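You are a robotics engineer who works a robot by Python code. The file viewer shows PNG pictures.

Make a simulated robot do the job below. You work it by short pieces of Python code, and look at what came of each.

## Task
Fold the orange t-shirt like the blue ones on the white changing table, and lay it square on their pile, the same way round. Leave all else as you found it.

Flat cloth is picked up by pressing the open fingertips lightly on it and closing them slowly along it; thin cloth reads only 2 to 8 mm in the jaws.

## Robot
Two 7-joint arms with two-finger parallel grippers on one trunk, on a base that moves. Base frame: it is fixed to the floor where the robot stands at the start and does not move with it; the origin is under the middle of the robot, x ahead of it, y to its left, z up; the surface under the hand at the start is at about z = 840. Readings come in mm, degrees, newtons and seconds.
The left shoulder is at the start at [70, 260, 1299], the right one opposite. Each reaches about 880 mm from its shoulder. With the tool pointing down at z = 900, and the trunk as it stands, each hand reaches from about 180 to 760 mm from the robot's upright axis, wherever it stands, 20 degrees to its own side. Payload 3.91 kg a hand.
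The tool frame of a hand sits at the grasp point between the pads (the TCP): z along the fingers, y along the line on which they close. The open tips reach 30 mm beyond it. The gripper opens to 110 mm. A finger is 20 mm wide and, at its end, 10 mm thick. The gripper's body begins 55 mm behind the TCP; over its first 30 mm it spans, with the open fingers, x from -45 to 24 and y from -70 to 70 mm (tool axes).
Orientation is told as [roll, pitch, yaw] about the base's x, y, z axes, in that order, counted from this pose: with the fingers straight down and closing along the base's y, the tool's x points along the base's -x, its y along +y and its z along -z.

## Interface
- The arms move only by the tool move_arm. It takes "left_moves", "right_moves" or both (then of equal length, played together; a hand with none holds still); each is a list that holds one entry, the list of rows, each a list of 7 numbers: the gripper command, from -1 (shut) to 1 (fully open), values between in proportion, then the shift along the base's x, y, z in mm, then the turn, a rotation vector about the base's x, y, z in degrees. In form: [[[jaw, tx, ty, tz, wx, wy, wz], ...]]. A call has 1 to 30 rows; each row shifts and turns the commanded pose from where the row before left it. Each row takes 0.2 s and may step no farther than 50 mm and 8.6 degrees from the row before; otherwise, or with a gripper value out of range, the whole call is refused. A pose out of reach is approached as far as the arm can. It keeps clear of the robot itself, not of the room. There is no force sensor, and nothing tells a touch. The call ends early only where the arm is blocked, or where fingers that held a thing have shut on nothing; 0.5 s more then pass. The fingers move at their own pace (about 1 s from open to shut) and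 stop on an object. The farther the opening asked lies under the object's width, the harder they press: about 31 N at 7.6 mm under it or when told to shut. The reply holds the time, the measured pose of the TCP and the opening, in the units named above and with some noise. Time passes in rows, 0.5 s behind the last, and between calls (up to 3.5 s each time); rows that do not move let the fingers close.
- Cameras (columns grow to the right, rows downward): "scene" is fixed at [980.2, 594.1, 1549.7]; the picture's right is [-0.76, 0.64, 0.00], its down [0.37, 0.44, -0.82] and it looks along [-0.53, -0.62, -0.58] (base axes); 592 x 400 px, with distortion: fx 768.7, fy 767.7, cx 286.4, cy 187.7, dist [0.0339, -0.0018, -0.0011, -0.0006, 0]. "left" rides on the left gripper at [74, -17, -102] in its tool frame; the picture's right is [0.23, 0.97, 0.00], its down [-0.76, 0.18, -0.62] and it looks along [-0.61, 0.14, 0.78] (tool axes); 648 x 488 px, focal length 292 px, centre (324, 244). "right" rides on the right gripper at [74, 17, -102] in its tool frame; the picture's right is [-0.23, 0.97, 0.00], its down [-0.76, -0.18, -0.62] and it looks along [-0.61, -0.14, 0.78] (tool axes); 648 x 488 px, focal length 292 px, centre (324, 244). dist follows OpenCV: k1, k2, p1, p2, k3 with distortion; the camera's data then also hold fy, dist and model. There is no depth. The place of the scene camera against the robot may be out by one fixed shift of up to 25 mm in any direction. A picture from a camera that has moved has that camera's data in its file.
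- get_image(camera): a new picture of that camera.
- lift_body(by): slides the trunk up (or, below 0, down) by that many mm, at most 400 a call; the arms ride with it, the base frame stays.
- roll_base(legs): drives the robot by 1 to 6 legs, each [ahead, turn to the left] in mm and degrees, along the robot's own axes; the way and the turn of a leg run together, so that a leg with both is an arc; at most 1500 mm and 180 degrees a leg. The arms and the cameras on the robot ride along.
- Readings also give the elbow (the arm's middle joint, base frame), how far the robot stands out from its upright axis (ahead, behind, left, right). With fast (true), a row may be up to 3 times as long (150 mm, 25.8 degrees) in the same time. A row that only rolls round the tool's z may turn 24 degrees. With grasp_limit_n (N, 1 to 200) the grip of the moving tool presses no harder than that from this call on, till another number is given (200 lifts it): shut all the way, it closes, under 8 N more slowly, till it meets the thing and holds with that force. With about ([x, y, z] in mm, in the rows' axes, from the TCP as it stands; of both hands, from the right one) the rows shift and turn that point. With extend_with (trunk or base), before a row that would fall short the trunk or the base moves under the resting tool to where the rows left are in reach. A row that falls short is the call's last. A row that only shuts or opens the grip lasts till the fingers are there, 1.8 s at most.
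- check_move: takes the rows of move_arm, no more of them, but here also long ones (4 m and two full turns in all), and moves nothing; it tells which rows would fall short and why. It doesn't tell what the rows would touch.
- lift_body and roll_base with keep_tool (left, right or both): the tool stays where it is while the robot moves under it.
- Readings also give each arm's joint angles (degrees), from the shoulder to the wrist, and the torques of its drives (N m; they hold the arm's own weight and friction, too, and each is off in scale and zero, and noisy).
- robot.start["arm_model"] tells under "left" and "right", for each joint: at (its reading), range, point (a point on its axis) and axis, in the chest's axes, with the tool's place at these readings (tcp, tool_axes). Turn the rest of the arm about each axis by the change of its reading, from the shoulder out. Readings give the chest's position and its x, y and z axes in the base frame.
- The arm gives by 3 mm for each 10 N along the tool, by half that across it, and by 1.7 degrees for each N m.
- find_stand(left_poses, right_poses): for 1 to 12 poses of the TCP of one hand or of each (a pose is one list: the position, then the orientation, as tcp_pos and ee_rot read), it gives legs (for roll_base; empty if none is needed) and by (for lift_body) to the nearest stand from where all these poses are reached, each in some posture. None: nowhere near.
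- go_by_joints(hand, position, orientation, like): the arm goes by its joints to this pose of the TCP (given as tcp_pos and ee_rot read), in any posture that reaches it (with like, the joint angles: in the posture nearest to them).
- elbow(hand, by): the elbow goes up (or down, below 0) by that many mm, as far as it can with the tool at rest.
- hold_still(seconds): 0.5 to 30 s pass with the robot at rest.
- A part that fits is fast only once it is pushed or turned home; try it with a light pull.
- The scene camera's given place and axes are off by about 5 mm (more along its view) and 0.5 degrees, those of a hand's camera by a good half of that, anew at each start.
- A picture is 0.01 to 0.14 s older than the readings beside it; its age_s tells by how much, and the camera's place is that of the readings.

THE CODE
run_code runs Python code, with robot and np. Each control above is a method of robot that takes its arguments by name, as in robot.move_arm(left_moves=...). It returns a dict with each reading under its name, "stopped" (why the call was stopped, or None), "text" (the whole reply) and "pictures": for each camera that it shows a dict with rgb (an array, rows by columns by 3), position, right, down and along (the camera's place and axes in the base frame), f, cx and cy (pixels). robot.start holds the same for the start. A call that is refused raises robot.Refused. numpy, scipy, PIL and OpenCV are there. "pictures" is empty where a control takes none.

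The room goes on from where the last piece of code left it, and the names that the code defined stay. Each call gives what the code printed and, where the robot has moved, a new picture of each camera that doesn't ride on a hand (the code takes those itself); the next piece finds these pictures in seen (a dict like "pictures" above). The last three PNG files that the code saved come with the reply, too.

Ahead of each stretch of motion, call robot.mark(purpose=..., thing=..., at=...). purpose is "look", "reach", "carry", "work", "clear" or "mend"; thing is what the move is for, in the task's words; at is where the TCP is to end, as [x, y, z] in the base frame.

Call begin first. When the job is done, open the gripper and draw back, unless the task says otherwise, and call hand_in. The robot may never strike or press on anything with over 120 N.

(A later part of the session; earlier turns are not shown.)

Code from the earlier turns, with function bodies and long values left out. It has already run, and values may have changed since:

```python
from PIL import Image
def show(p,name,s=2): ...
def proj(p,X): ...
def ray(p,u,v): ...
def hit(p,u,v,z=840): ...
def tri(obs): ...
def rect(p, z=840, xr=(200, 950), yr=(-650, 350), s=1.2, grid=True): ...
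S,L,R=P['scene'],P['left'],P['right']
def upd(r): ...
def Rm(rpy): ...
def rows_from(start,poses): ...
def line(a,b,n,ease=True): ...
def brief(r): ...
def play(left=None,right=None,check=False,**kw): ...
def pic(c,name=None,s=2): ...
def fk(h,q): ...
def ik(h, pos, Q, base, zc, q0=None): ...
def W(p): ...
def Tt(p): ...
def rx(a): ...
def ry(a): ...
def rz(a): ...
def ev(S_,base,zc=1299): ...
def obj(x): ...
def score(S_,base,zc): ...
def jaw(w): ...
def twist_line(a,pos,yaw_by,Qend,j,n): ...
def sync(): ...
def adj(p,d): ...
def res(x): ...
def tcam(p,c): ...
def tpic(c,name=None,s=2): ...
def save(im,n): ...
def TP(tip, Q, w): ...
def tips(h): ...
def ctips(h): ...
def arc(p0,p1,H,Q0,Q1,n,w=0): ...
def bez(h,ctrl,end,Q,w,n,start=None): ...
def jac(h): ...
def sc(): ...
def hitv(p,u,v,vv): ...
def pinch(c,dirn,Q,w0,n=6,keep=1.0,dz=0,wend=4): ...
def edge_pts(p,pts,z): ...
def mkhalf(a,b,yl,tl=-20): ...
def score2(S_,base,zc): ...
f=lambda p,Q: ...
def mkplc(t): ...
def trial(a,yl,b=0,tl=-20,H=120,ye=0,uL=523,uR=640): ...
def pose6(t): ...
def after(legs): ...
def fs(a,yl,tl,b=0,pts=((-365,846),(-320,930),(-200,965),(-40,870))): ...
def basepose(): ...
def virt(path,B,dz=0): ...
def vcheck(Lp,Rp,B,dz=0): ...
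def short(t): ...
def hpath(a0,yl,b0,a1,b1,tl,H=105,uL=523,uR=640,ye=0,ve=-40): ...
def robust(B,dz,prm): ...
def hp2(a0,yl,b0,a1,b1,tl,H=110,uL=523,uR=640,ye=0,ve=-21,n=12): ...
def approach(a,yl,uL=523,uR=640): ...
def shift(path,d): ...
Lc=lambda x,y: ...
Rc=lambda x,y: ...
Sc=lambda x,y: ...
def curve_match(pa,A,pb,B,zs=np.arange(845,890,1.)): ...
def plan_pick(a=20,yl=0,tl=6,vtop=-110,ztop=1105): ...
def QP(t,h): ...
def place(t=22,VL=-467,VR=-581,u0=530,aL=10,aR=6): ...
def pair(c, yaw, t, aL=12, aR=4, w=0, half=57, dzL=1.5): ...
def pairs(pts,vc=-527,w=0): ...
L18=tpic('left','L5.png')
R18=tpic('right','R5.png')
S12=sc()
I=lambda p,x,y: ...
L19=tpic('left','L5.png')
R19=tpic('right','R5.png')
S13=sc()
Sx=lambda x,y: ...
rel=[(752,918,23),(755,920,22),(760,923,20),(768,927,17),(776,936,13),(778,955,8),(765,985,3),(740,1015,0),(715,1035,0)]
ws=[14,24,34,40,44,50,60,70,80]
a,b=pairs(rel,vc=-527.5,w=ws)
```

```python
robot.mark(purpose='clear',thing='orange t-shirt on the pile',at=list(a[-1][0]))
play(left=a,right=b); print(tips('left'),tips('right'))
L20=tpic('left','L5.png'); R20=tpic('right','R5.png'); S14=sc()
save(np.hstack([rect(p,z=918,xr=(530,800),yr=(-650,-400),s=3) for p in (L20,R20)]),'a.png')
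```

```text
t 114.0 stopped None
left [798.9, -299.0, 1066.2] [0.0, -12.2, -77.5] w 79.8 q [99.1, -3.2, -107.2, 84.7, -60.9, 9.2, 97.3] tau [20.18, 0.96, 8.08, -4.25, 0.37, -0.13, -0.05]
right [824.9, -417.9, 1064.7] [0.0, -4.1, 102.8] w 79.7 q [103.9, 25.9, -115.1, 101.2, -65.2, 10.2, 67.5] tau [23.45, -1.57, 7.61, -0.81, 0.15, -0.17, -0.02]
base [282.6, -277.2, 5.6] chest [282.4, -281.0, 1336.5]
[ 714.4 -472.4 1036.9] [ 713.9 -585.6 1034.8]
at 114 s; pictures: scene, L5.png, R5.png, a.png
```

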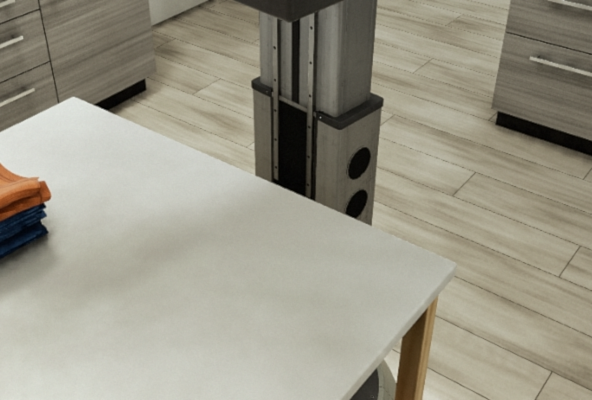

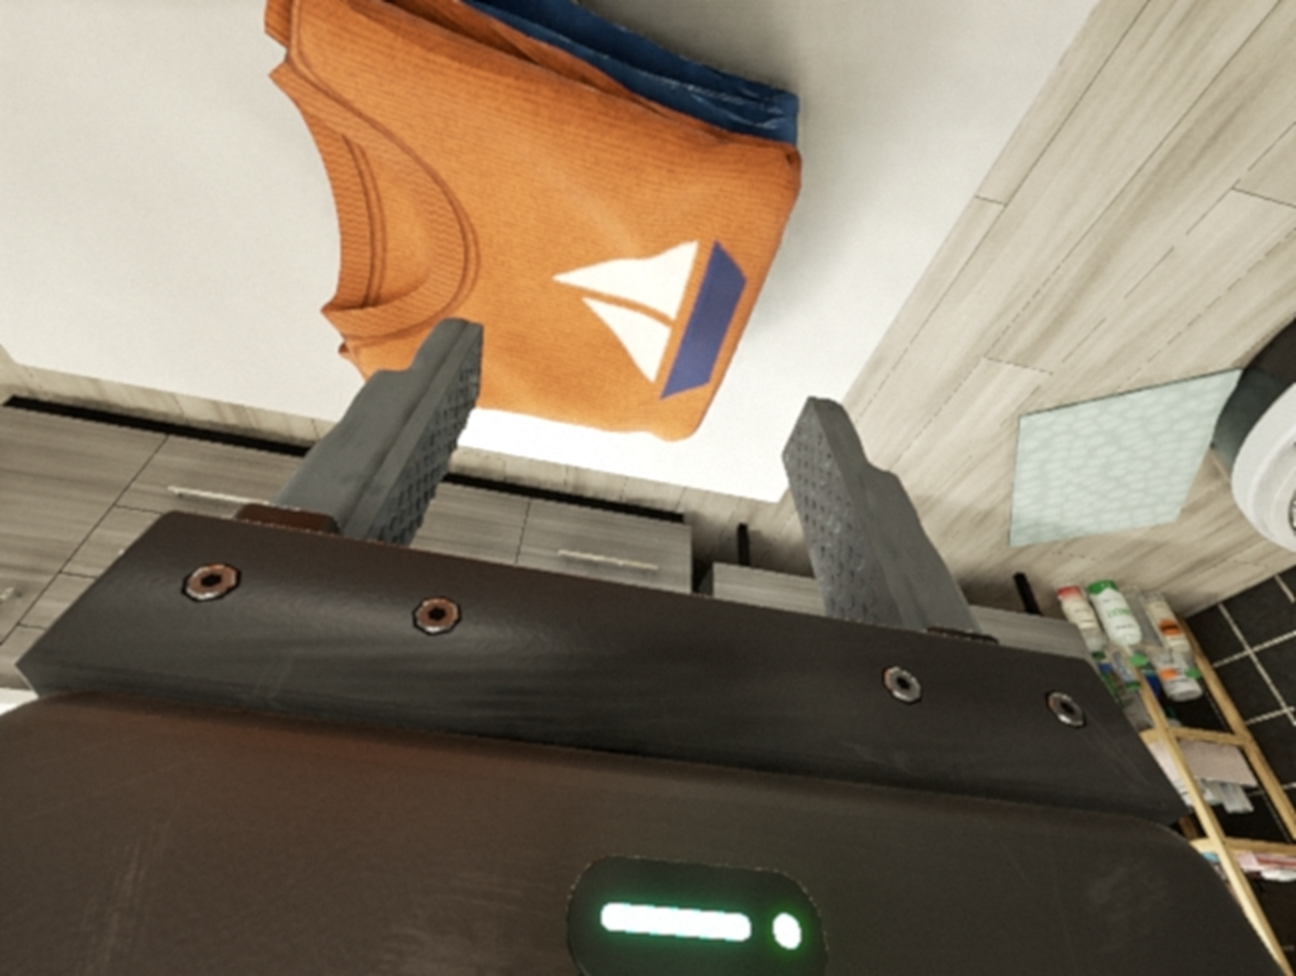

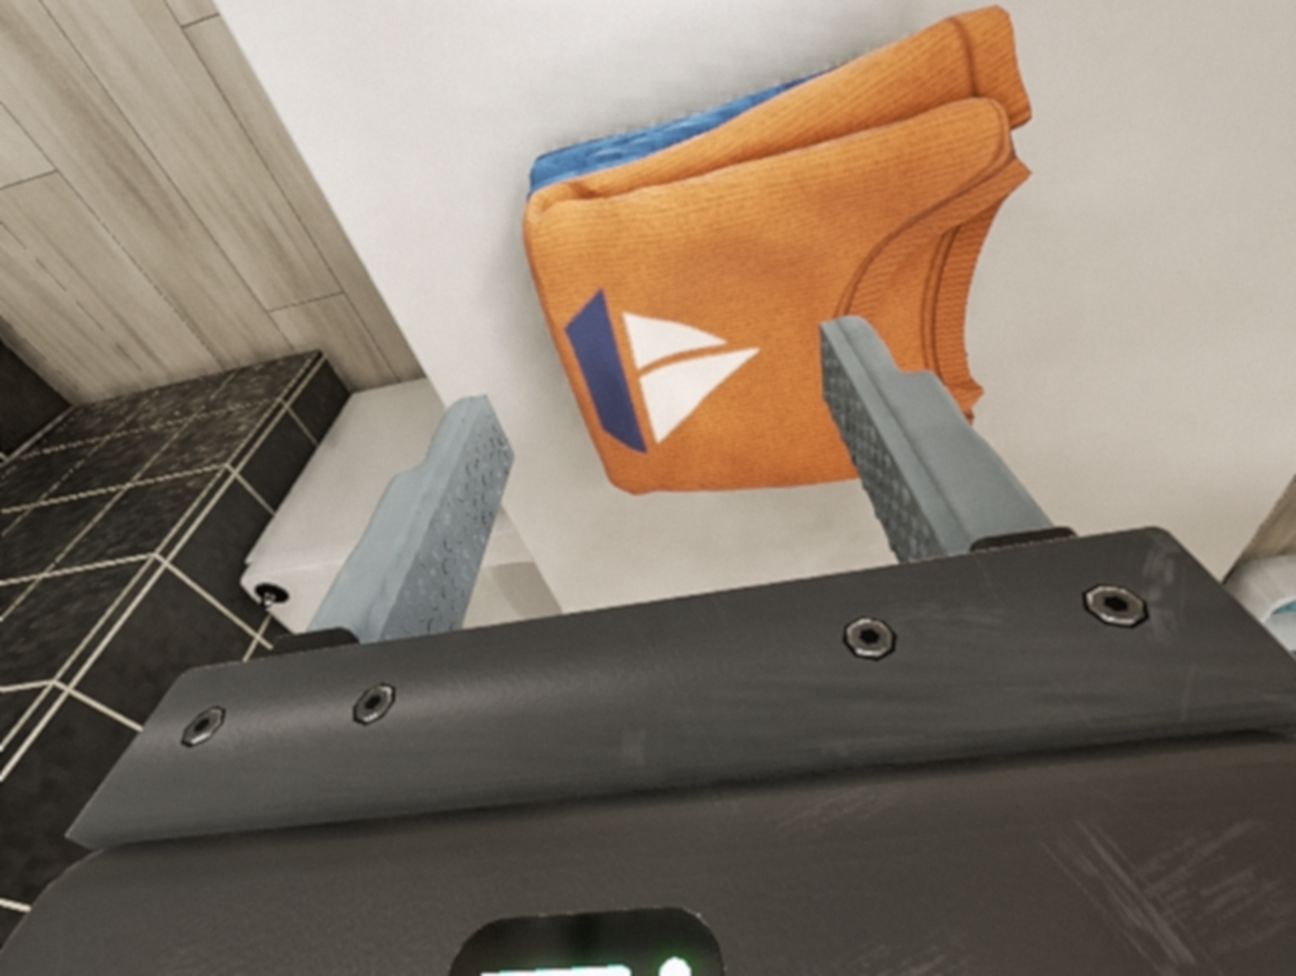

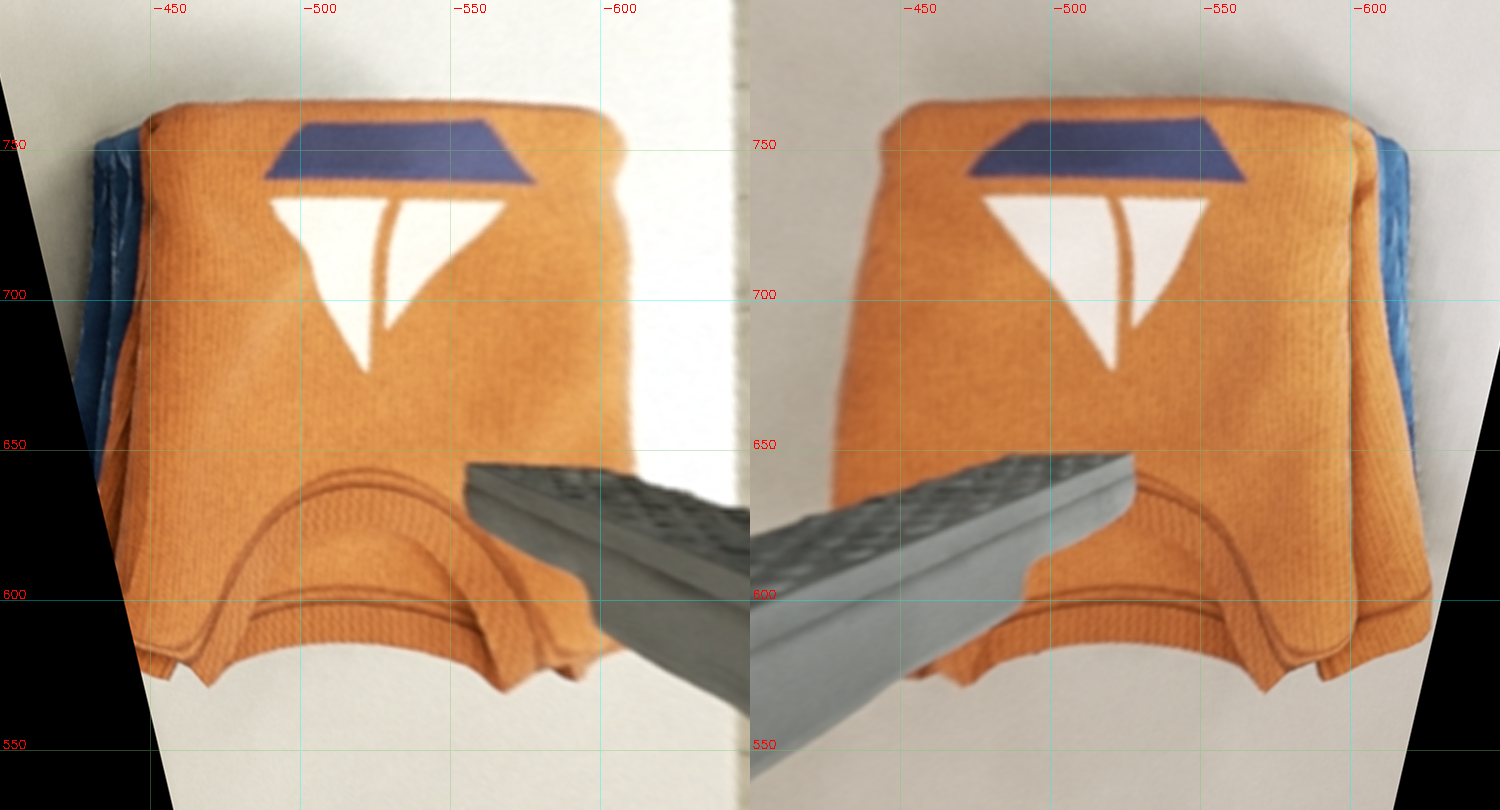

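```python
print('hem R stitch',tri([I(R19,1118,14),I(R20,948,17)]),'corner',tri([I(R19,1178,2),I(R20,1002,6)]),'flap',tri([I(R19,1200,131),I(R20,1031,119)]))
print('neck',tri([I(L20,268,77),I(R20,985,392)]),tri([I(L20,320,311),I(R20,1032,173)]))
print('sail top',tri([I(L20,552,279),I(R20,760,349)]),'hull',tri([I(L20,716,240),I(R20,645,453)]),tri([I(L20,662,399),I(R20,602,288)]))
d=np.abs(S14['rgb'].astype(int)-S['rgb'].astype(int))
Image.fromarray(np.hstack([S['rgb'][130:280,0:90],S14['rgb'][130:280,0:90]])).resize((1260,1050),Image.LANCZOS).save('c.png')
```

```text
hem R stitch (array([ 600.52967644, -624.88210924,  905.31294633]), [array([ 0.2, -0.7]), array([-0. ,  0.6])]) corner (array([ 585.01626824, -624.0452687 ,  909.54816928]), [array([ 0.5, -1.9]), array([-0.3,  1.5])]) flap (array([ 573.62664943, -590.8842604 ,  919.10229625]), [array([ 0. , -0.2]), array([0. , 0.2])])
neck (array([ 569.95835409, -470.26580418,  916.64282445]), [array([-0.1,  0. ]), array([-0.,  0.])]) (array([ 567.08894409, -570.34860373,  914.67818915]), [array([ 0.1, -0. ]), array([0.2, 0. ])])
sail top (array([ 676.22548437, -521.60581558,  919.49262279]), [array([0.4, 0.1]), array([ 0.4, -0. ])]) hull (array([ 739.38439235, -481.92999852,  929.53012806]), [array([1. , 0.4]), array([ 0.8, -0.2])]) (array([ 737.86925227, -569.60870261,  927.69897366]), [array([-0.1, -0.1]), array([-0.2,  0.1])])
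at 114 s; pictures: c.png
```

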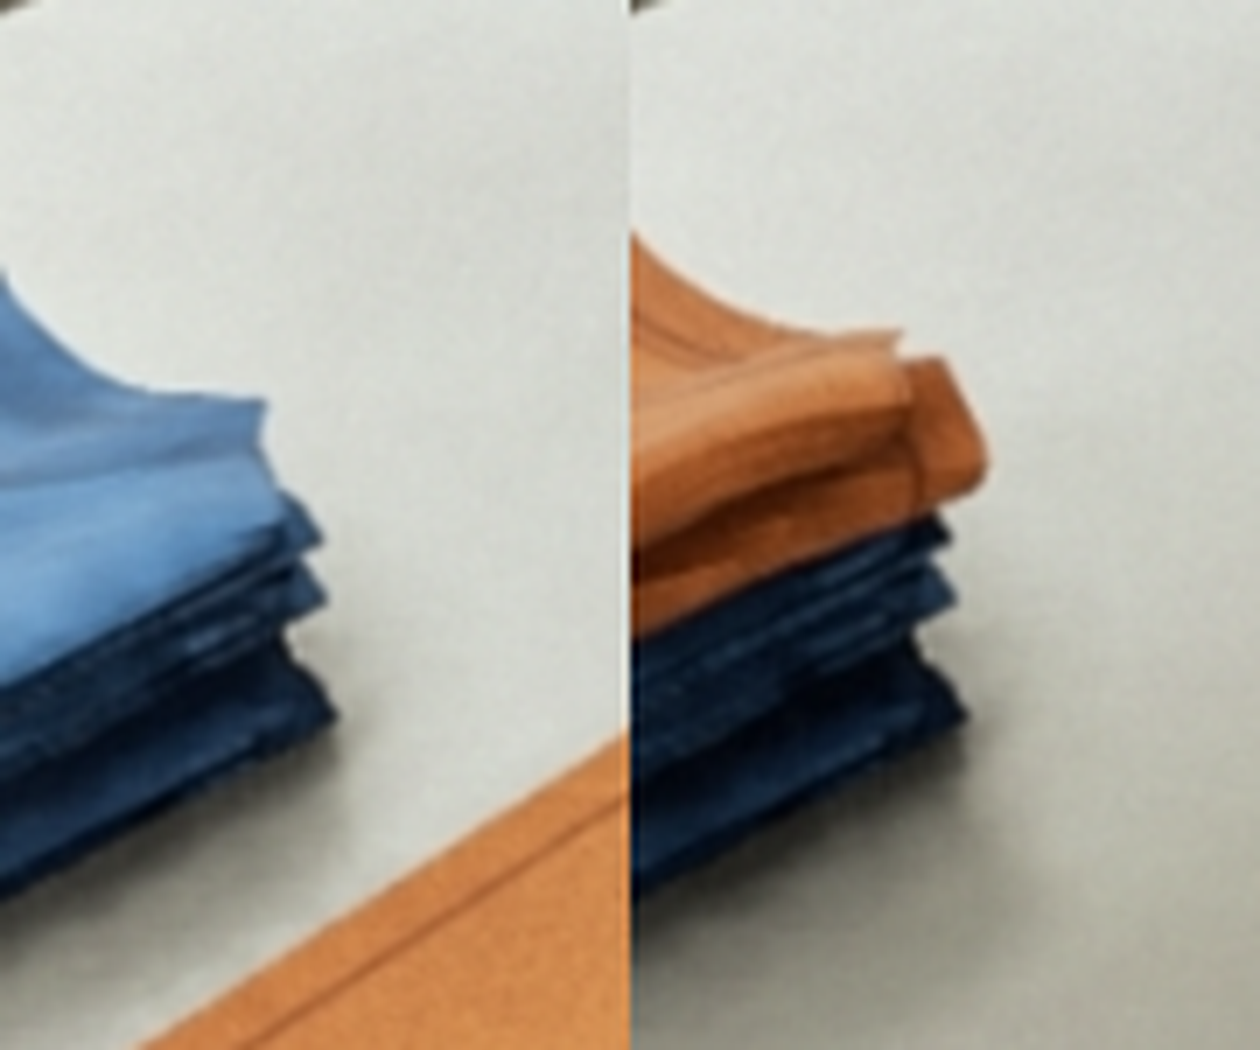

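```python
bl=bez('left',[],(600,-425,1045),rx(-8)*rz(-90),110,5); br=bez('right',[],(600,-630,1045),rx(4)*rz(90),110,5)
play(left=bl,right=br,check=True)
robot.mark(purpose='clear',thing='orange t-shirt on the pile',at=list(bl[-1][0]))
play(left=bl,right=br)
L21=tpic('left','L5.png'); R21=tpic('right','R5.png'); S15=sc()
save(np.hstack([rect(p,z=905,xr=(530,800),yr=(-650,-400),s=3) for p in (L21,R21)]),'a.png'); print(L21['position'],R21['position'])
```

```text
every row is in reach
t 115.6 stopped None
left [677.5, -281.4, 1074.5] [0.2, -8.0, -77.4] w 109.8 q [101.0, -1.9, -103.2, 112.3, -66.6, 0.7, 121.1] tau [16.59, 0.99, 7.34, -4.59, 0.25, -0.19, -0.03]
right [722.2, -487.6, 1074.8] [-0.2, -4.1, 102.8] w 110.0 q [107.7, 40.1, -116.1, 128.7, -66.3, 2.2, 78.7] tau [19.6, -2.41, 7.15, -0.24, 0.04, -0.09, -0.02]
base [282.7, -277.2, 5.6] chest [283.0, -280.7, 1338.4]
[ 583.52960557 -335.46684779 1167.50348792] [ 582.52435974 -711.82997954 1169.27210204]
at 116 s; pictures: scene, L5.png, R5.png, a.png
```

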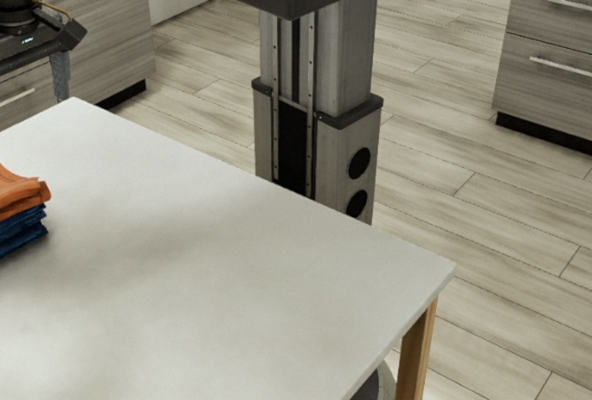

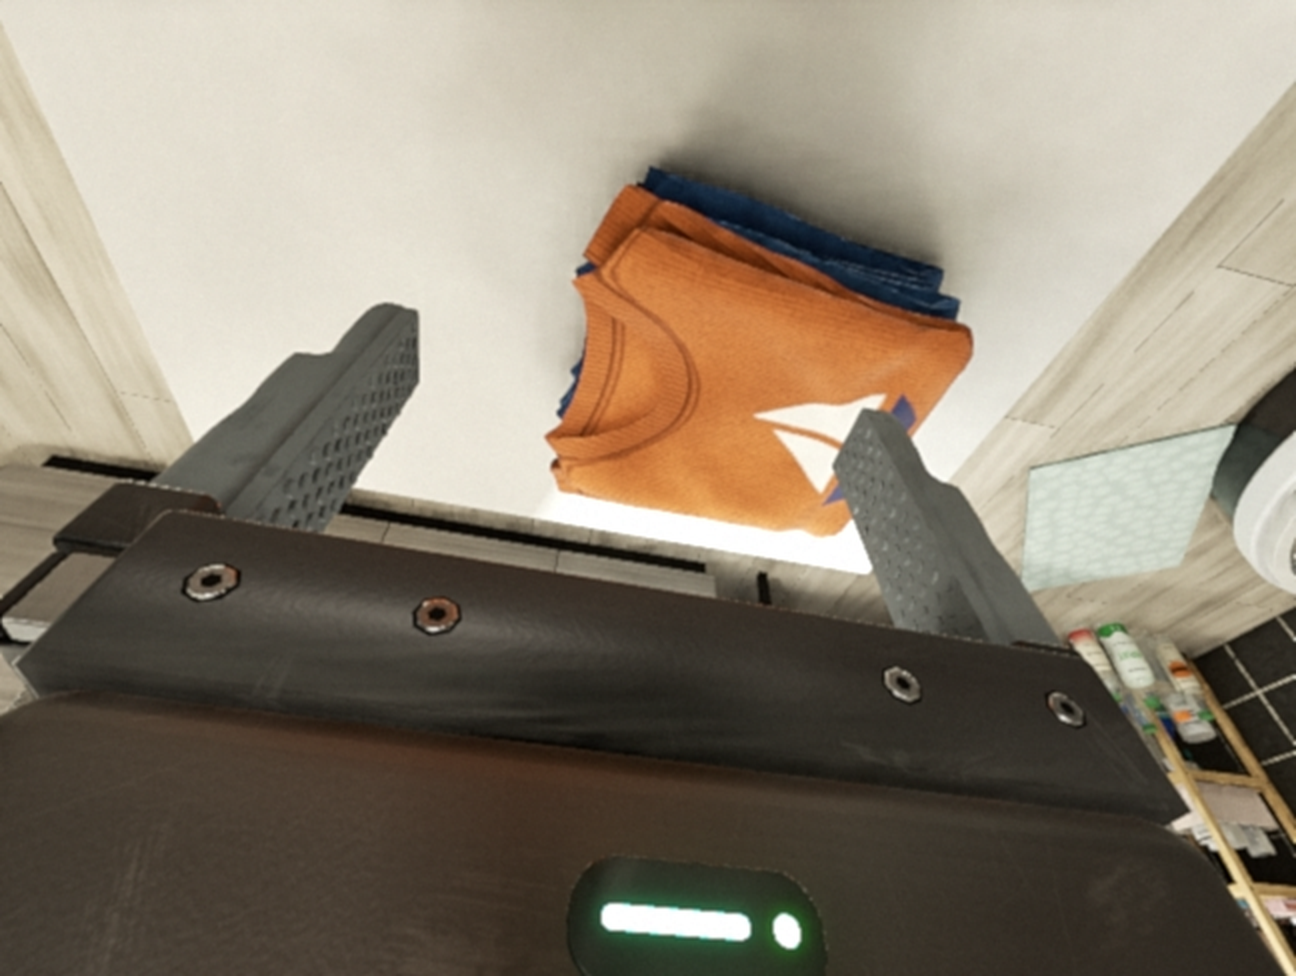

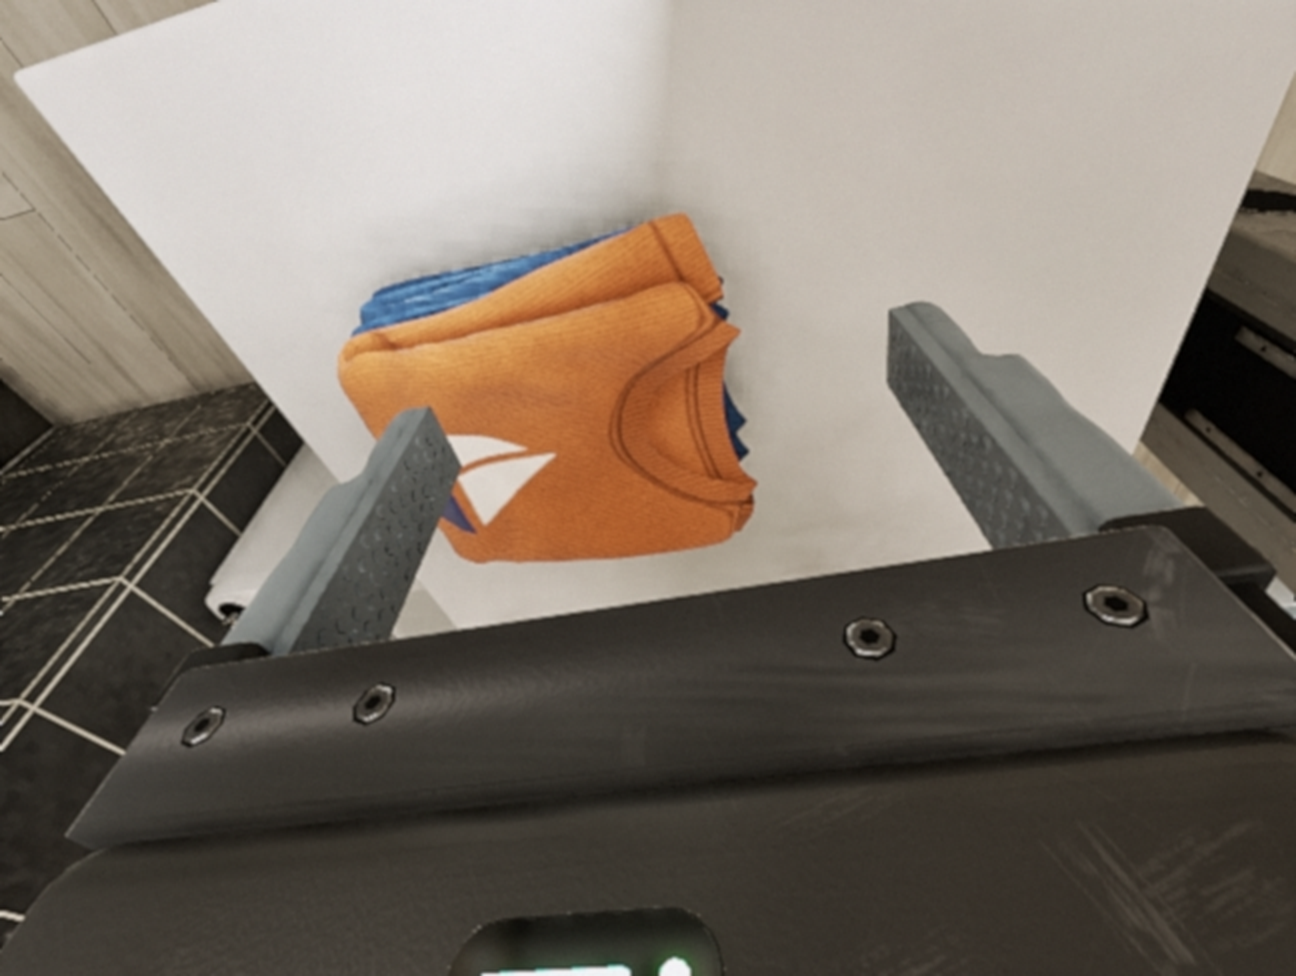

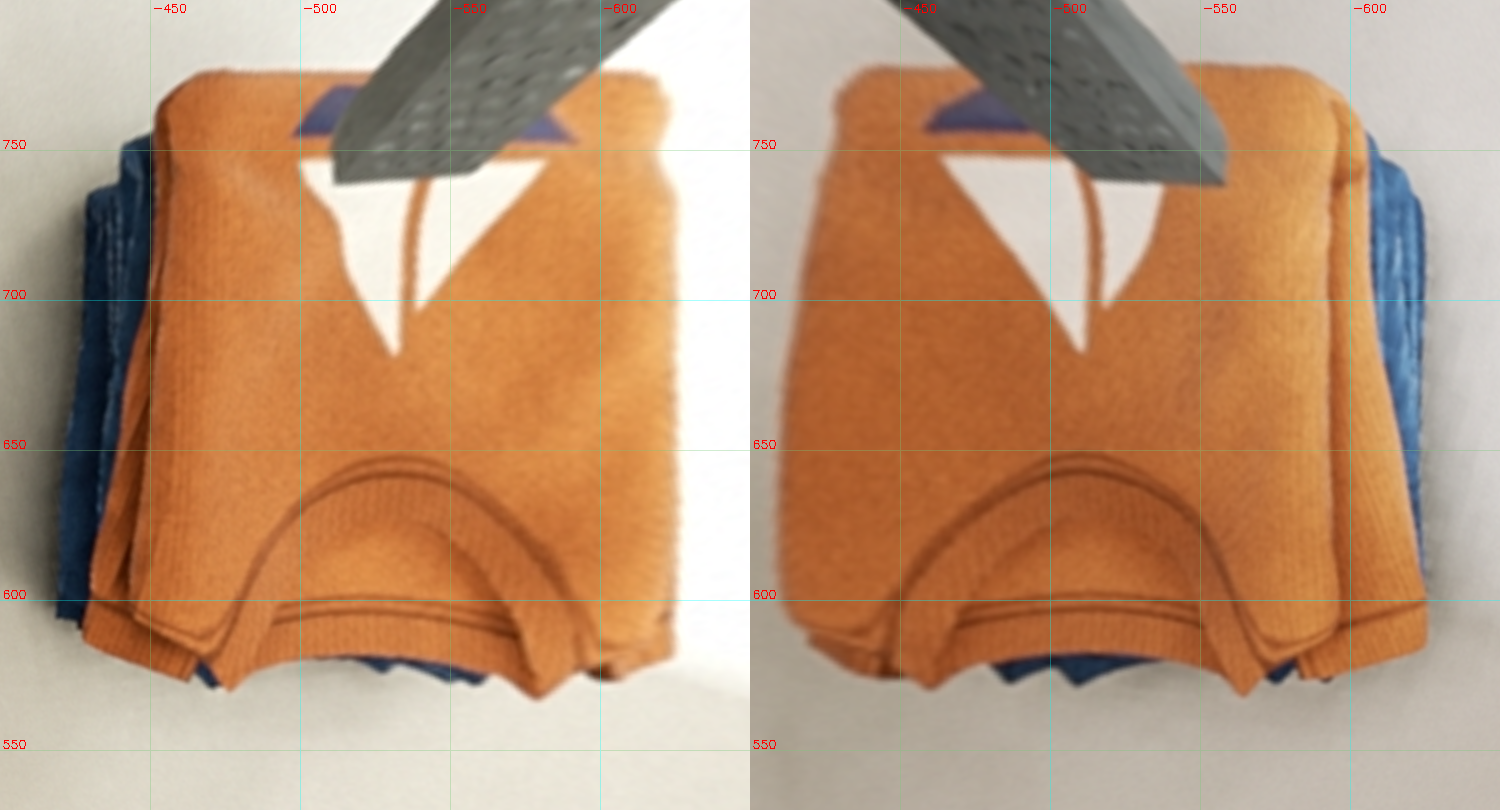

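Request:
hand_in()

```text
Handed in.
```

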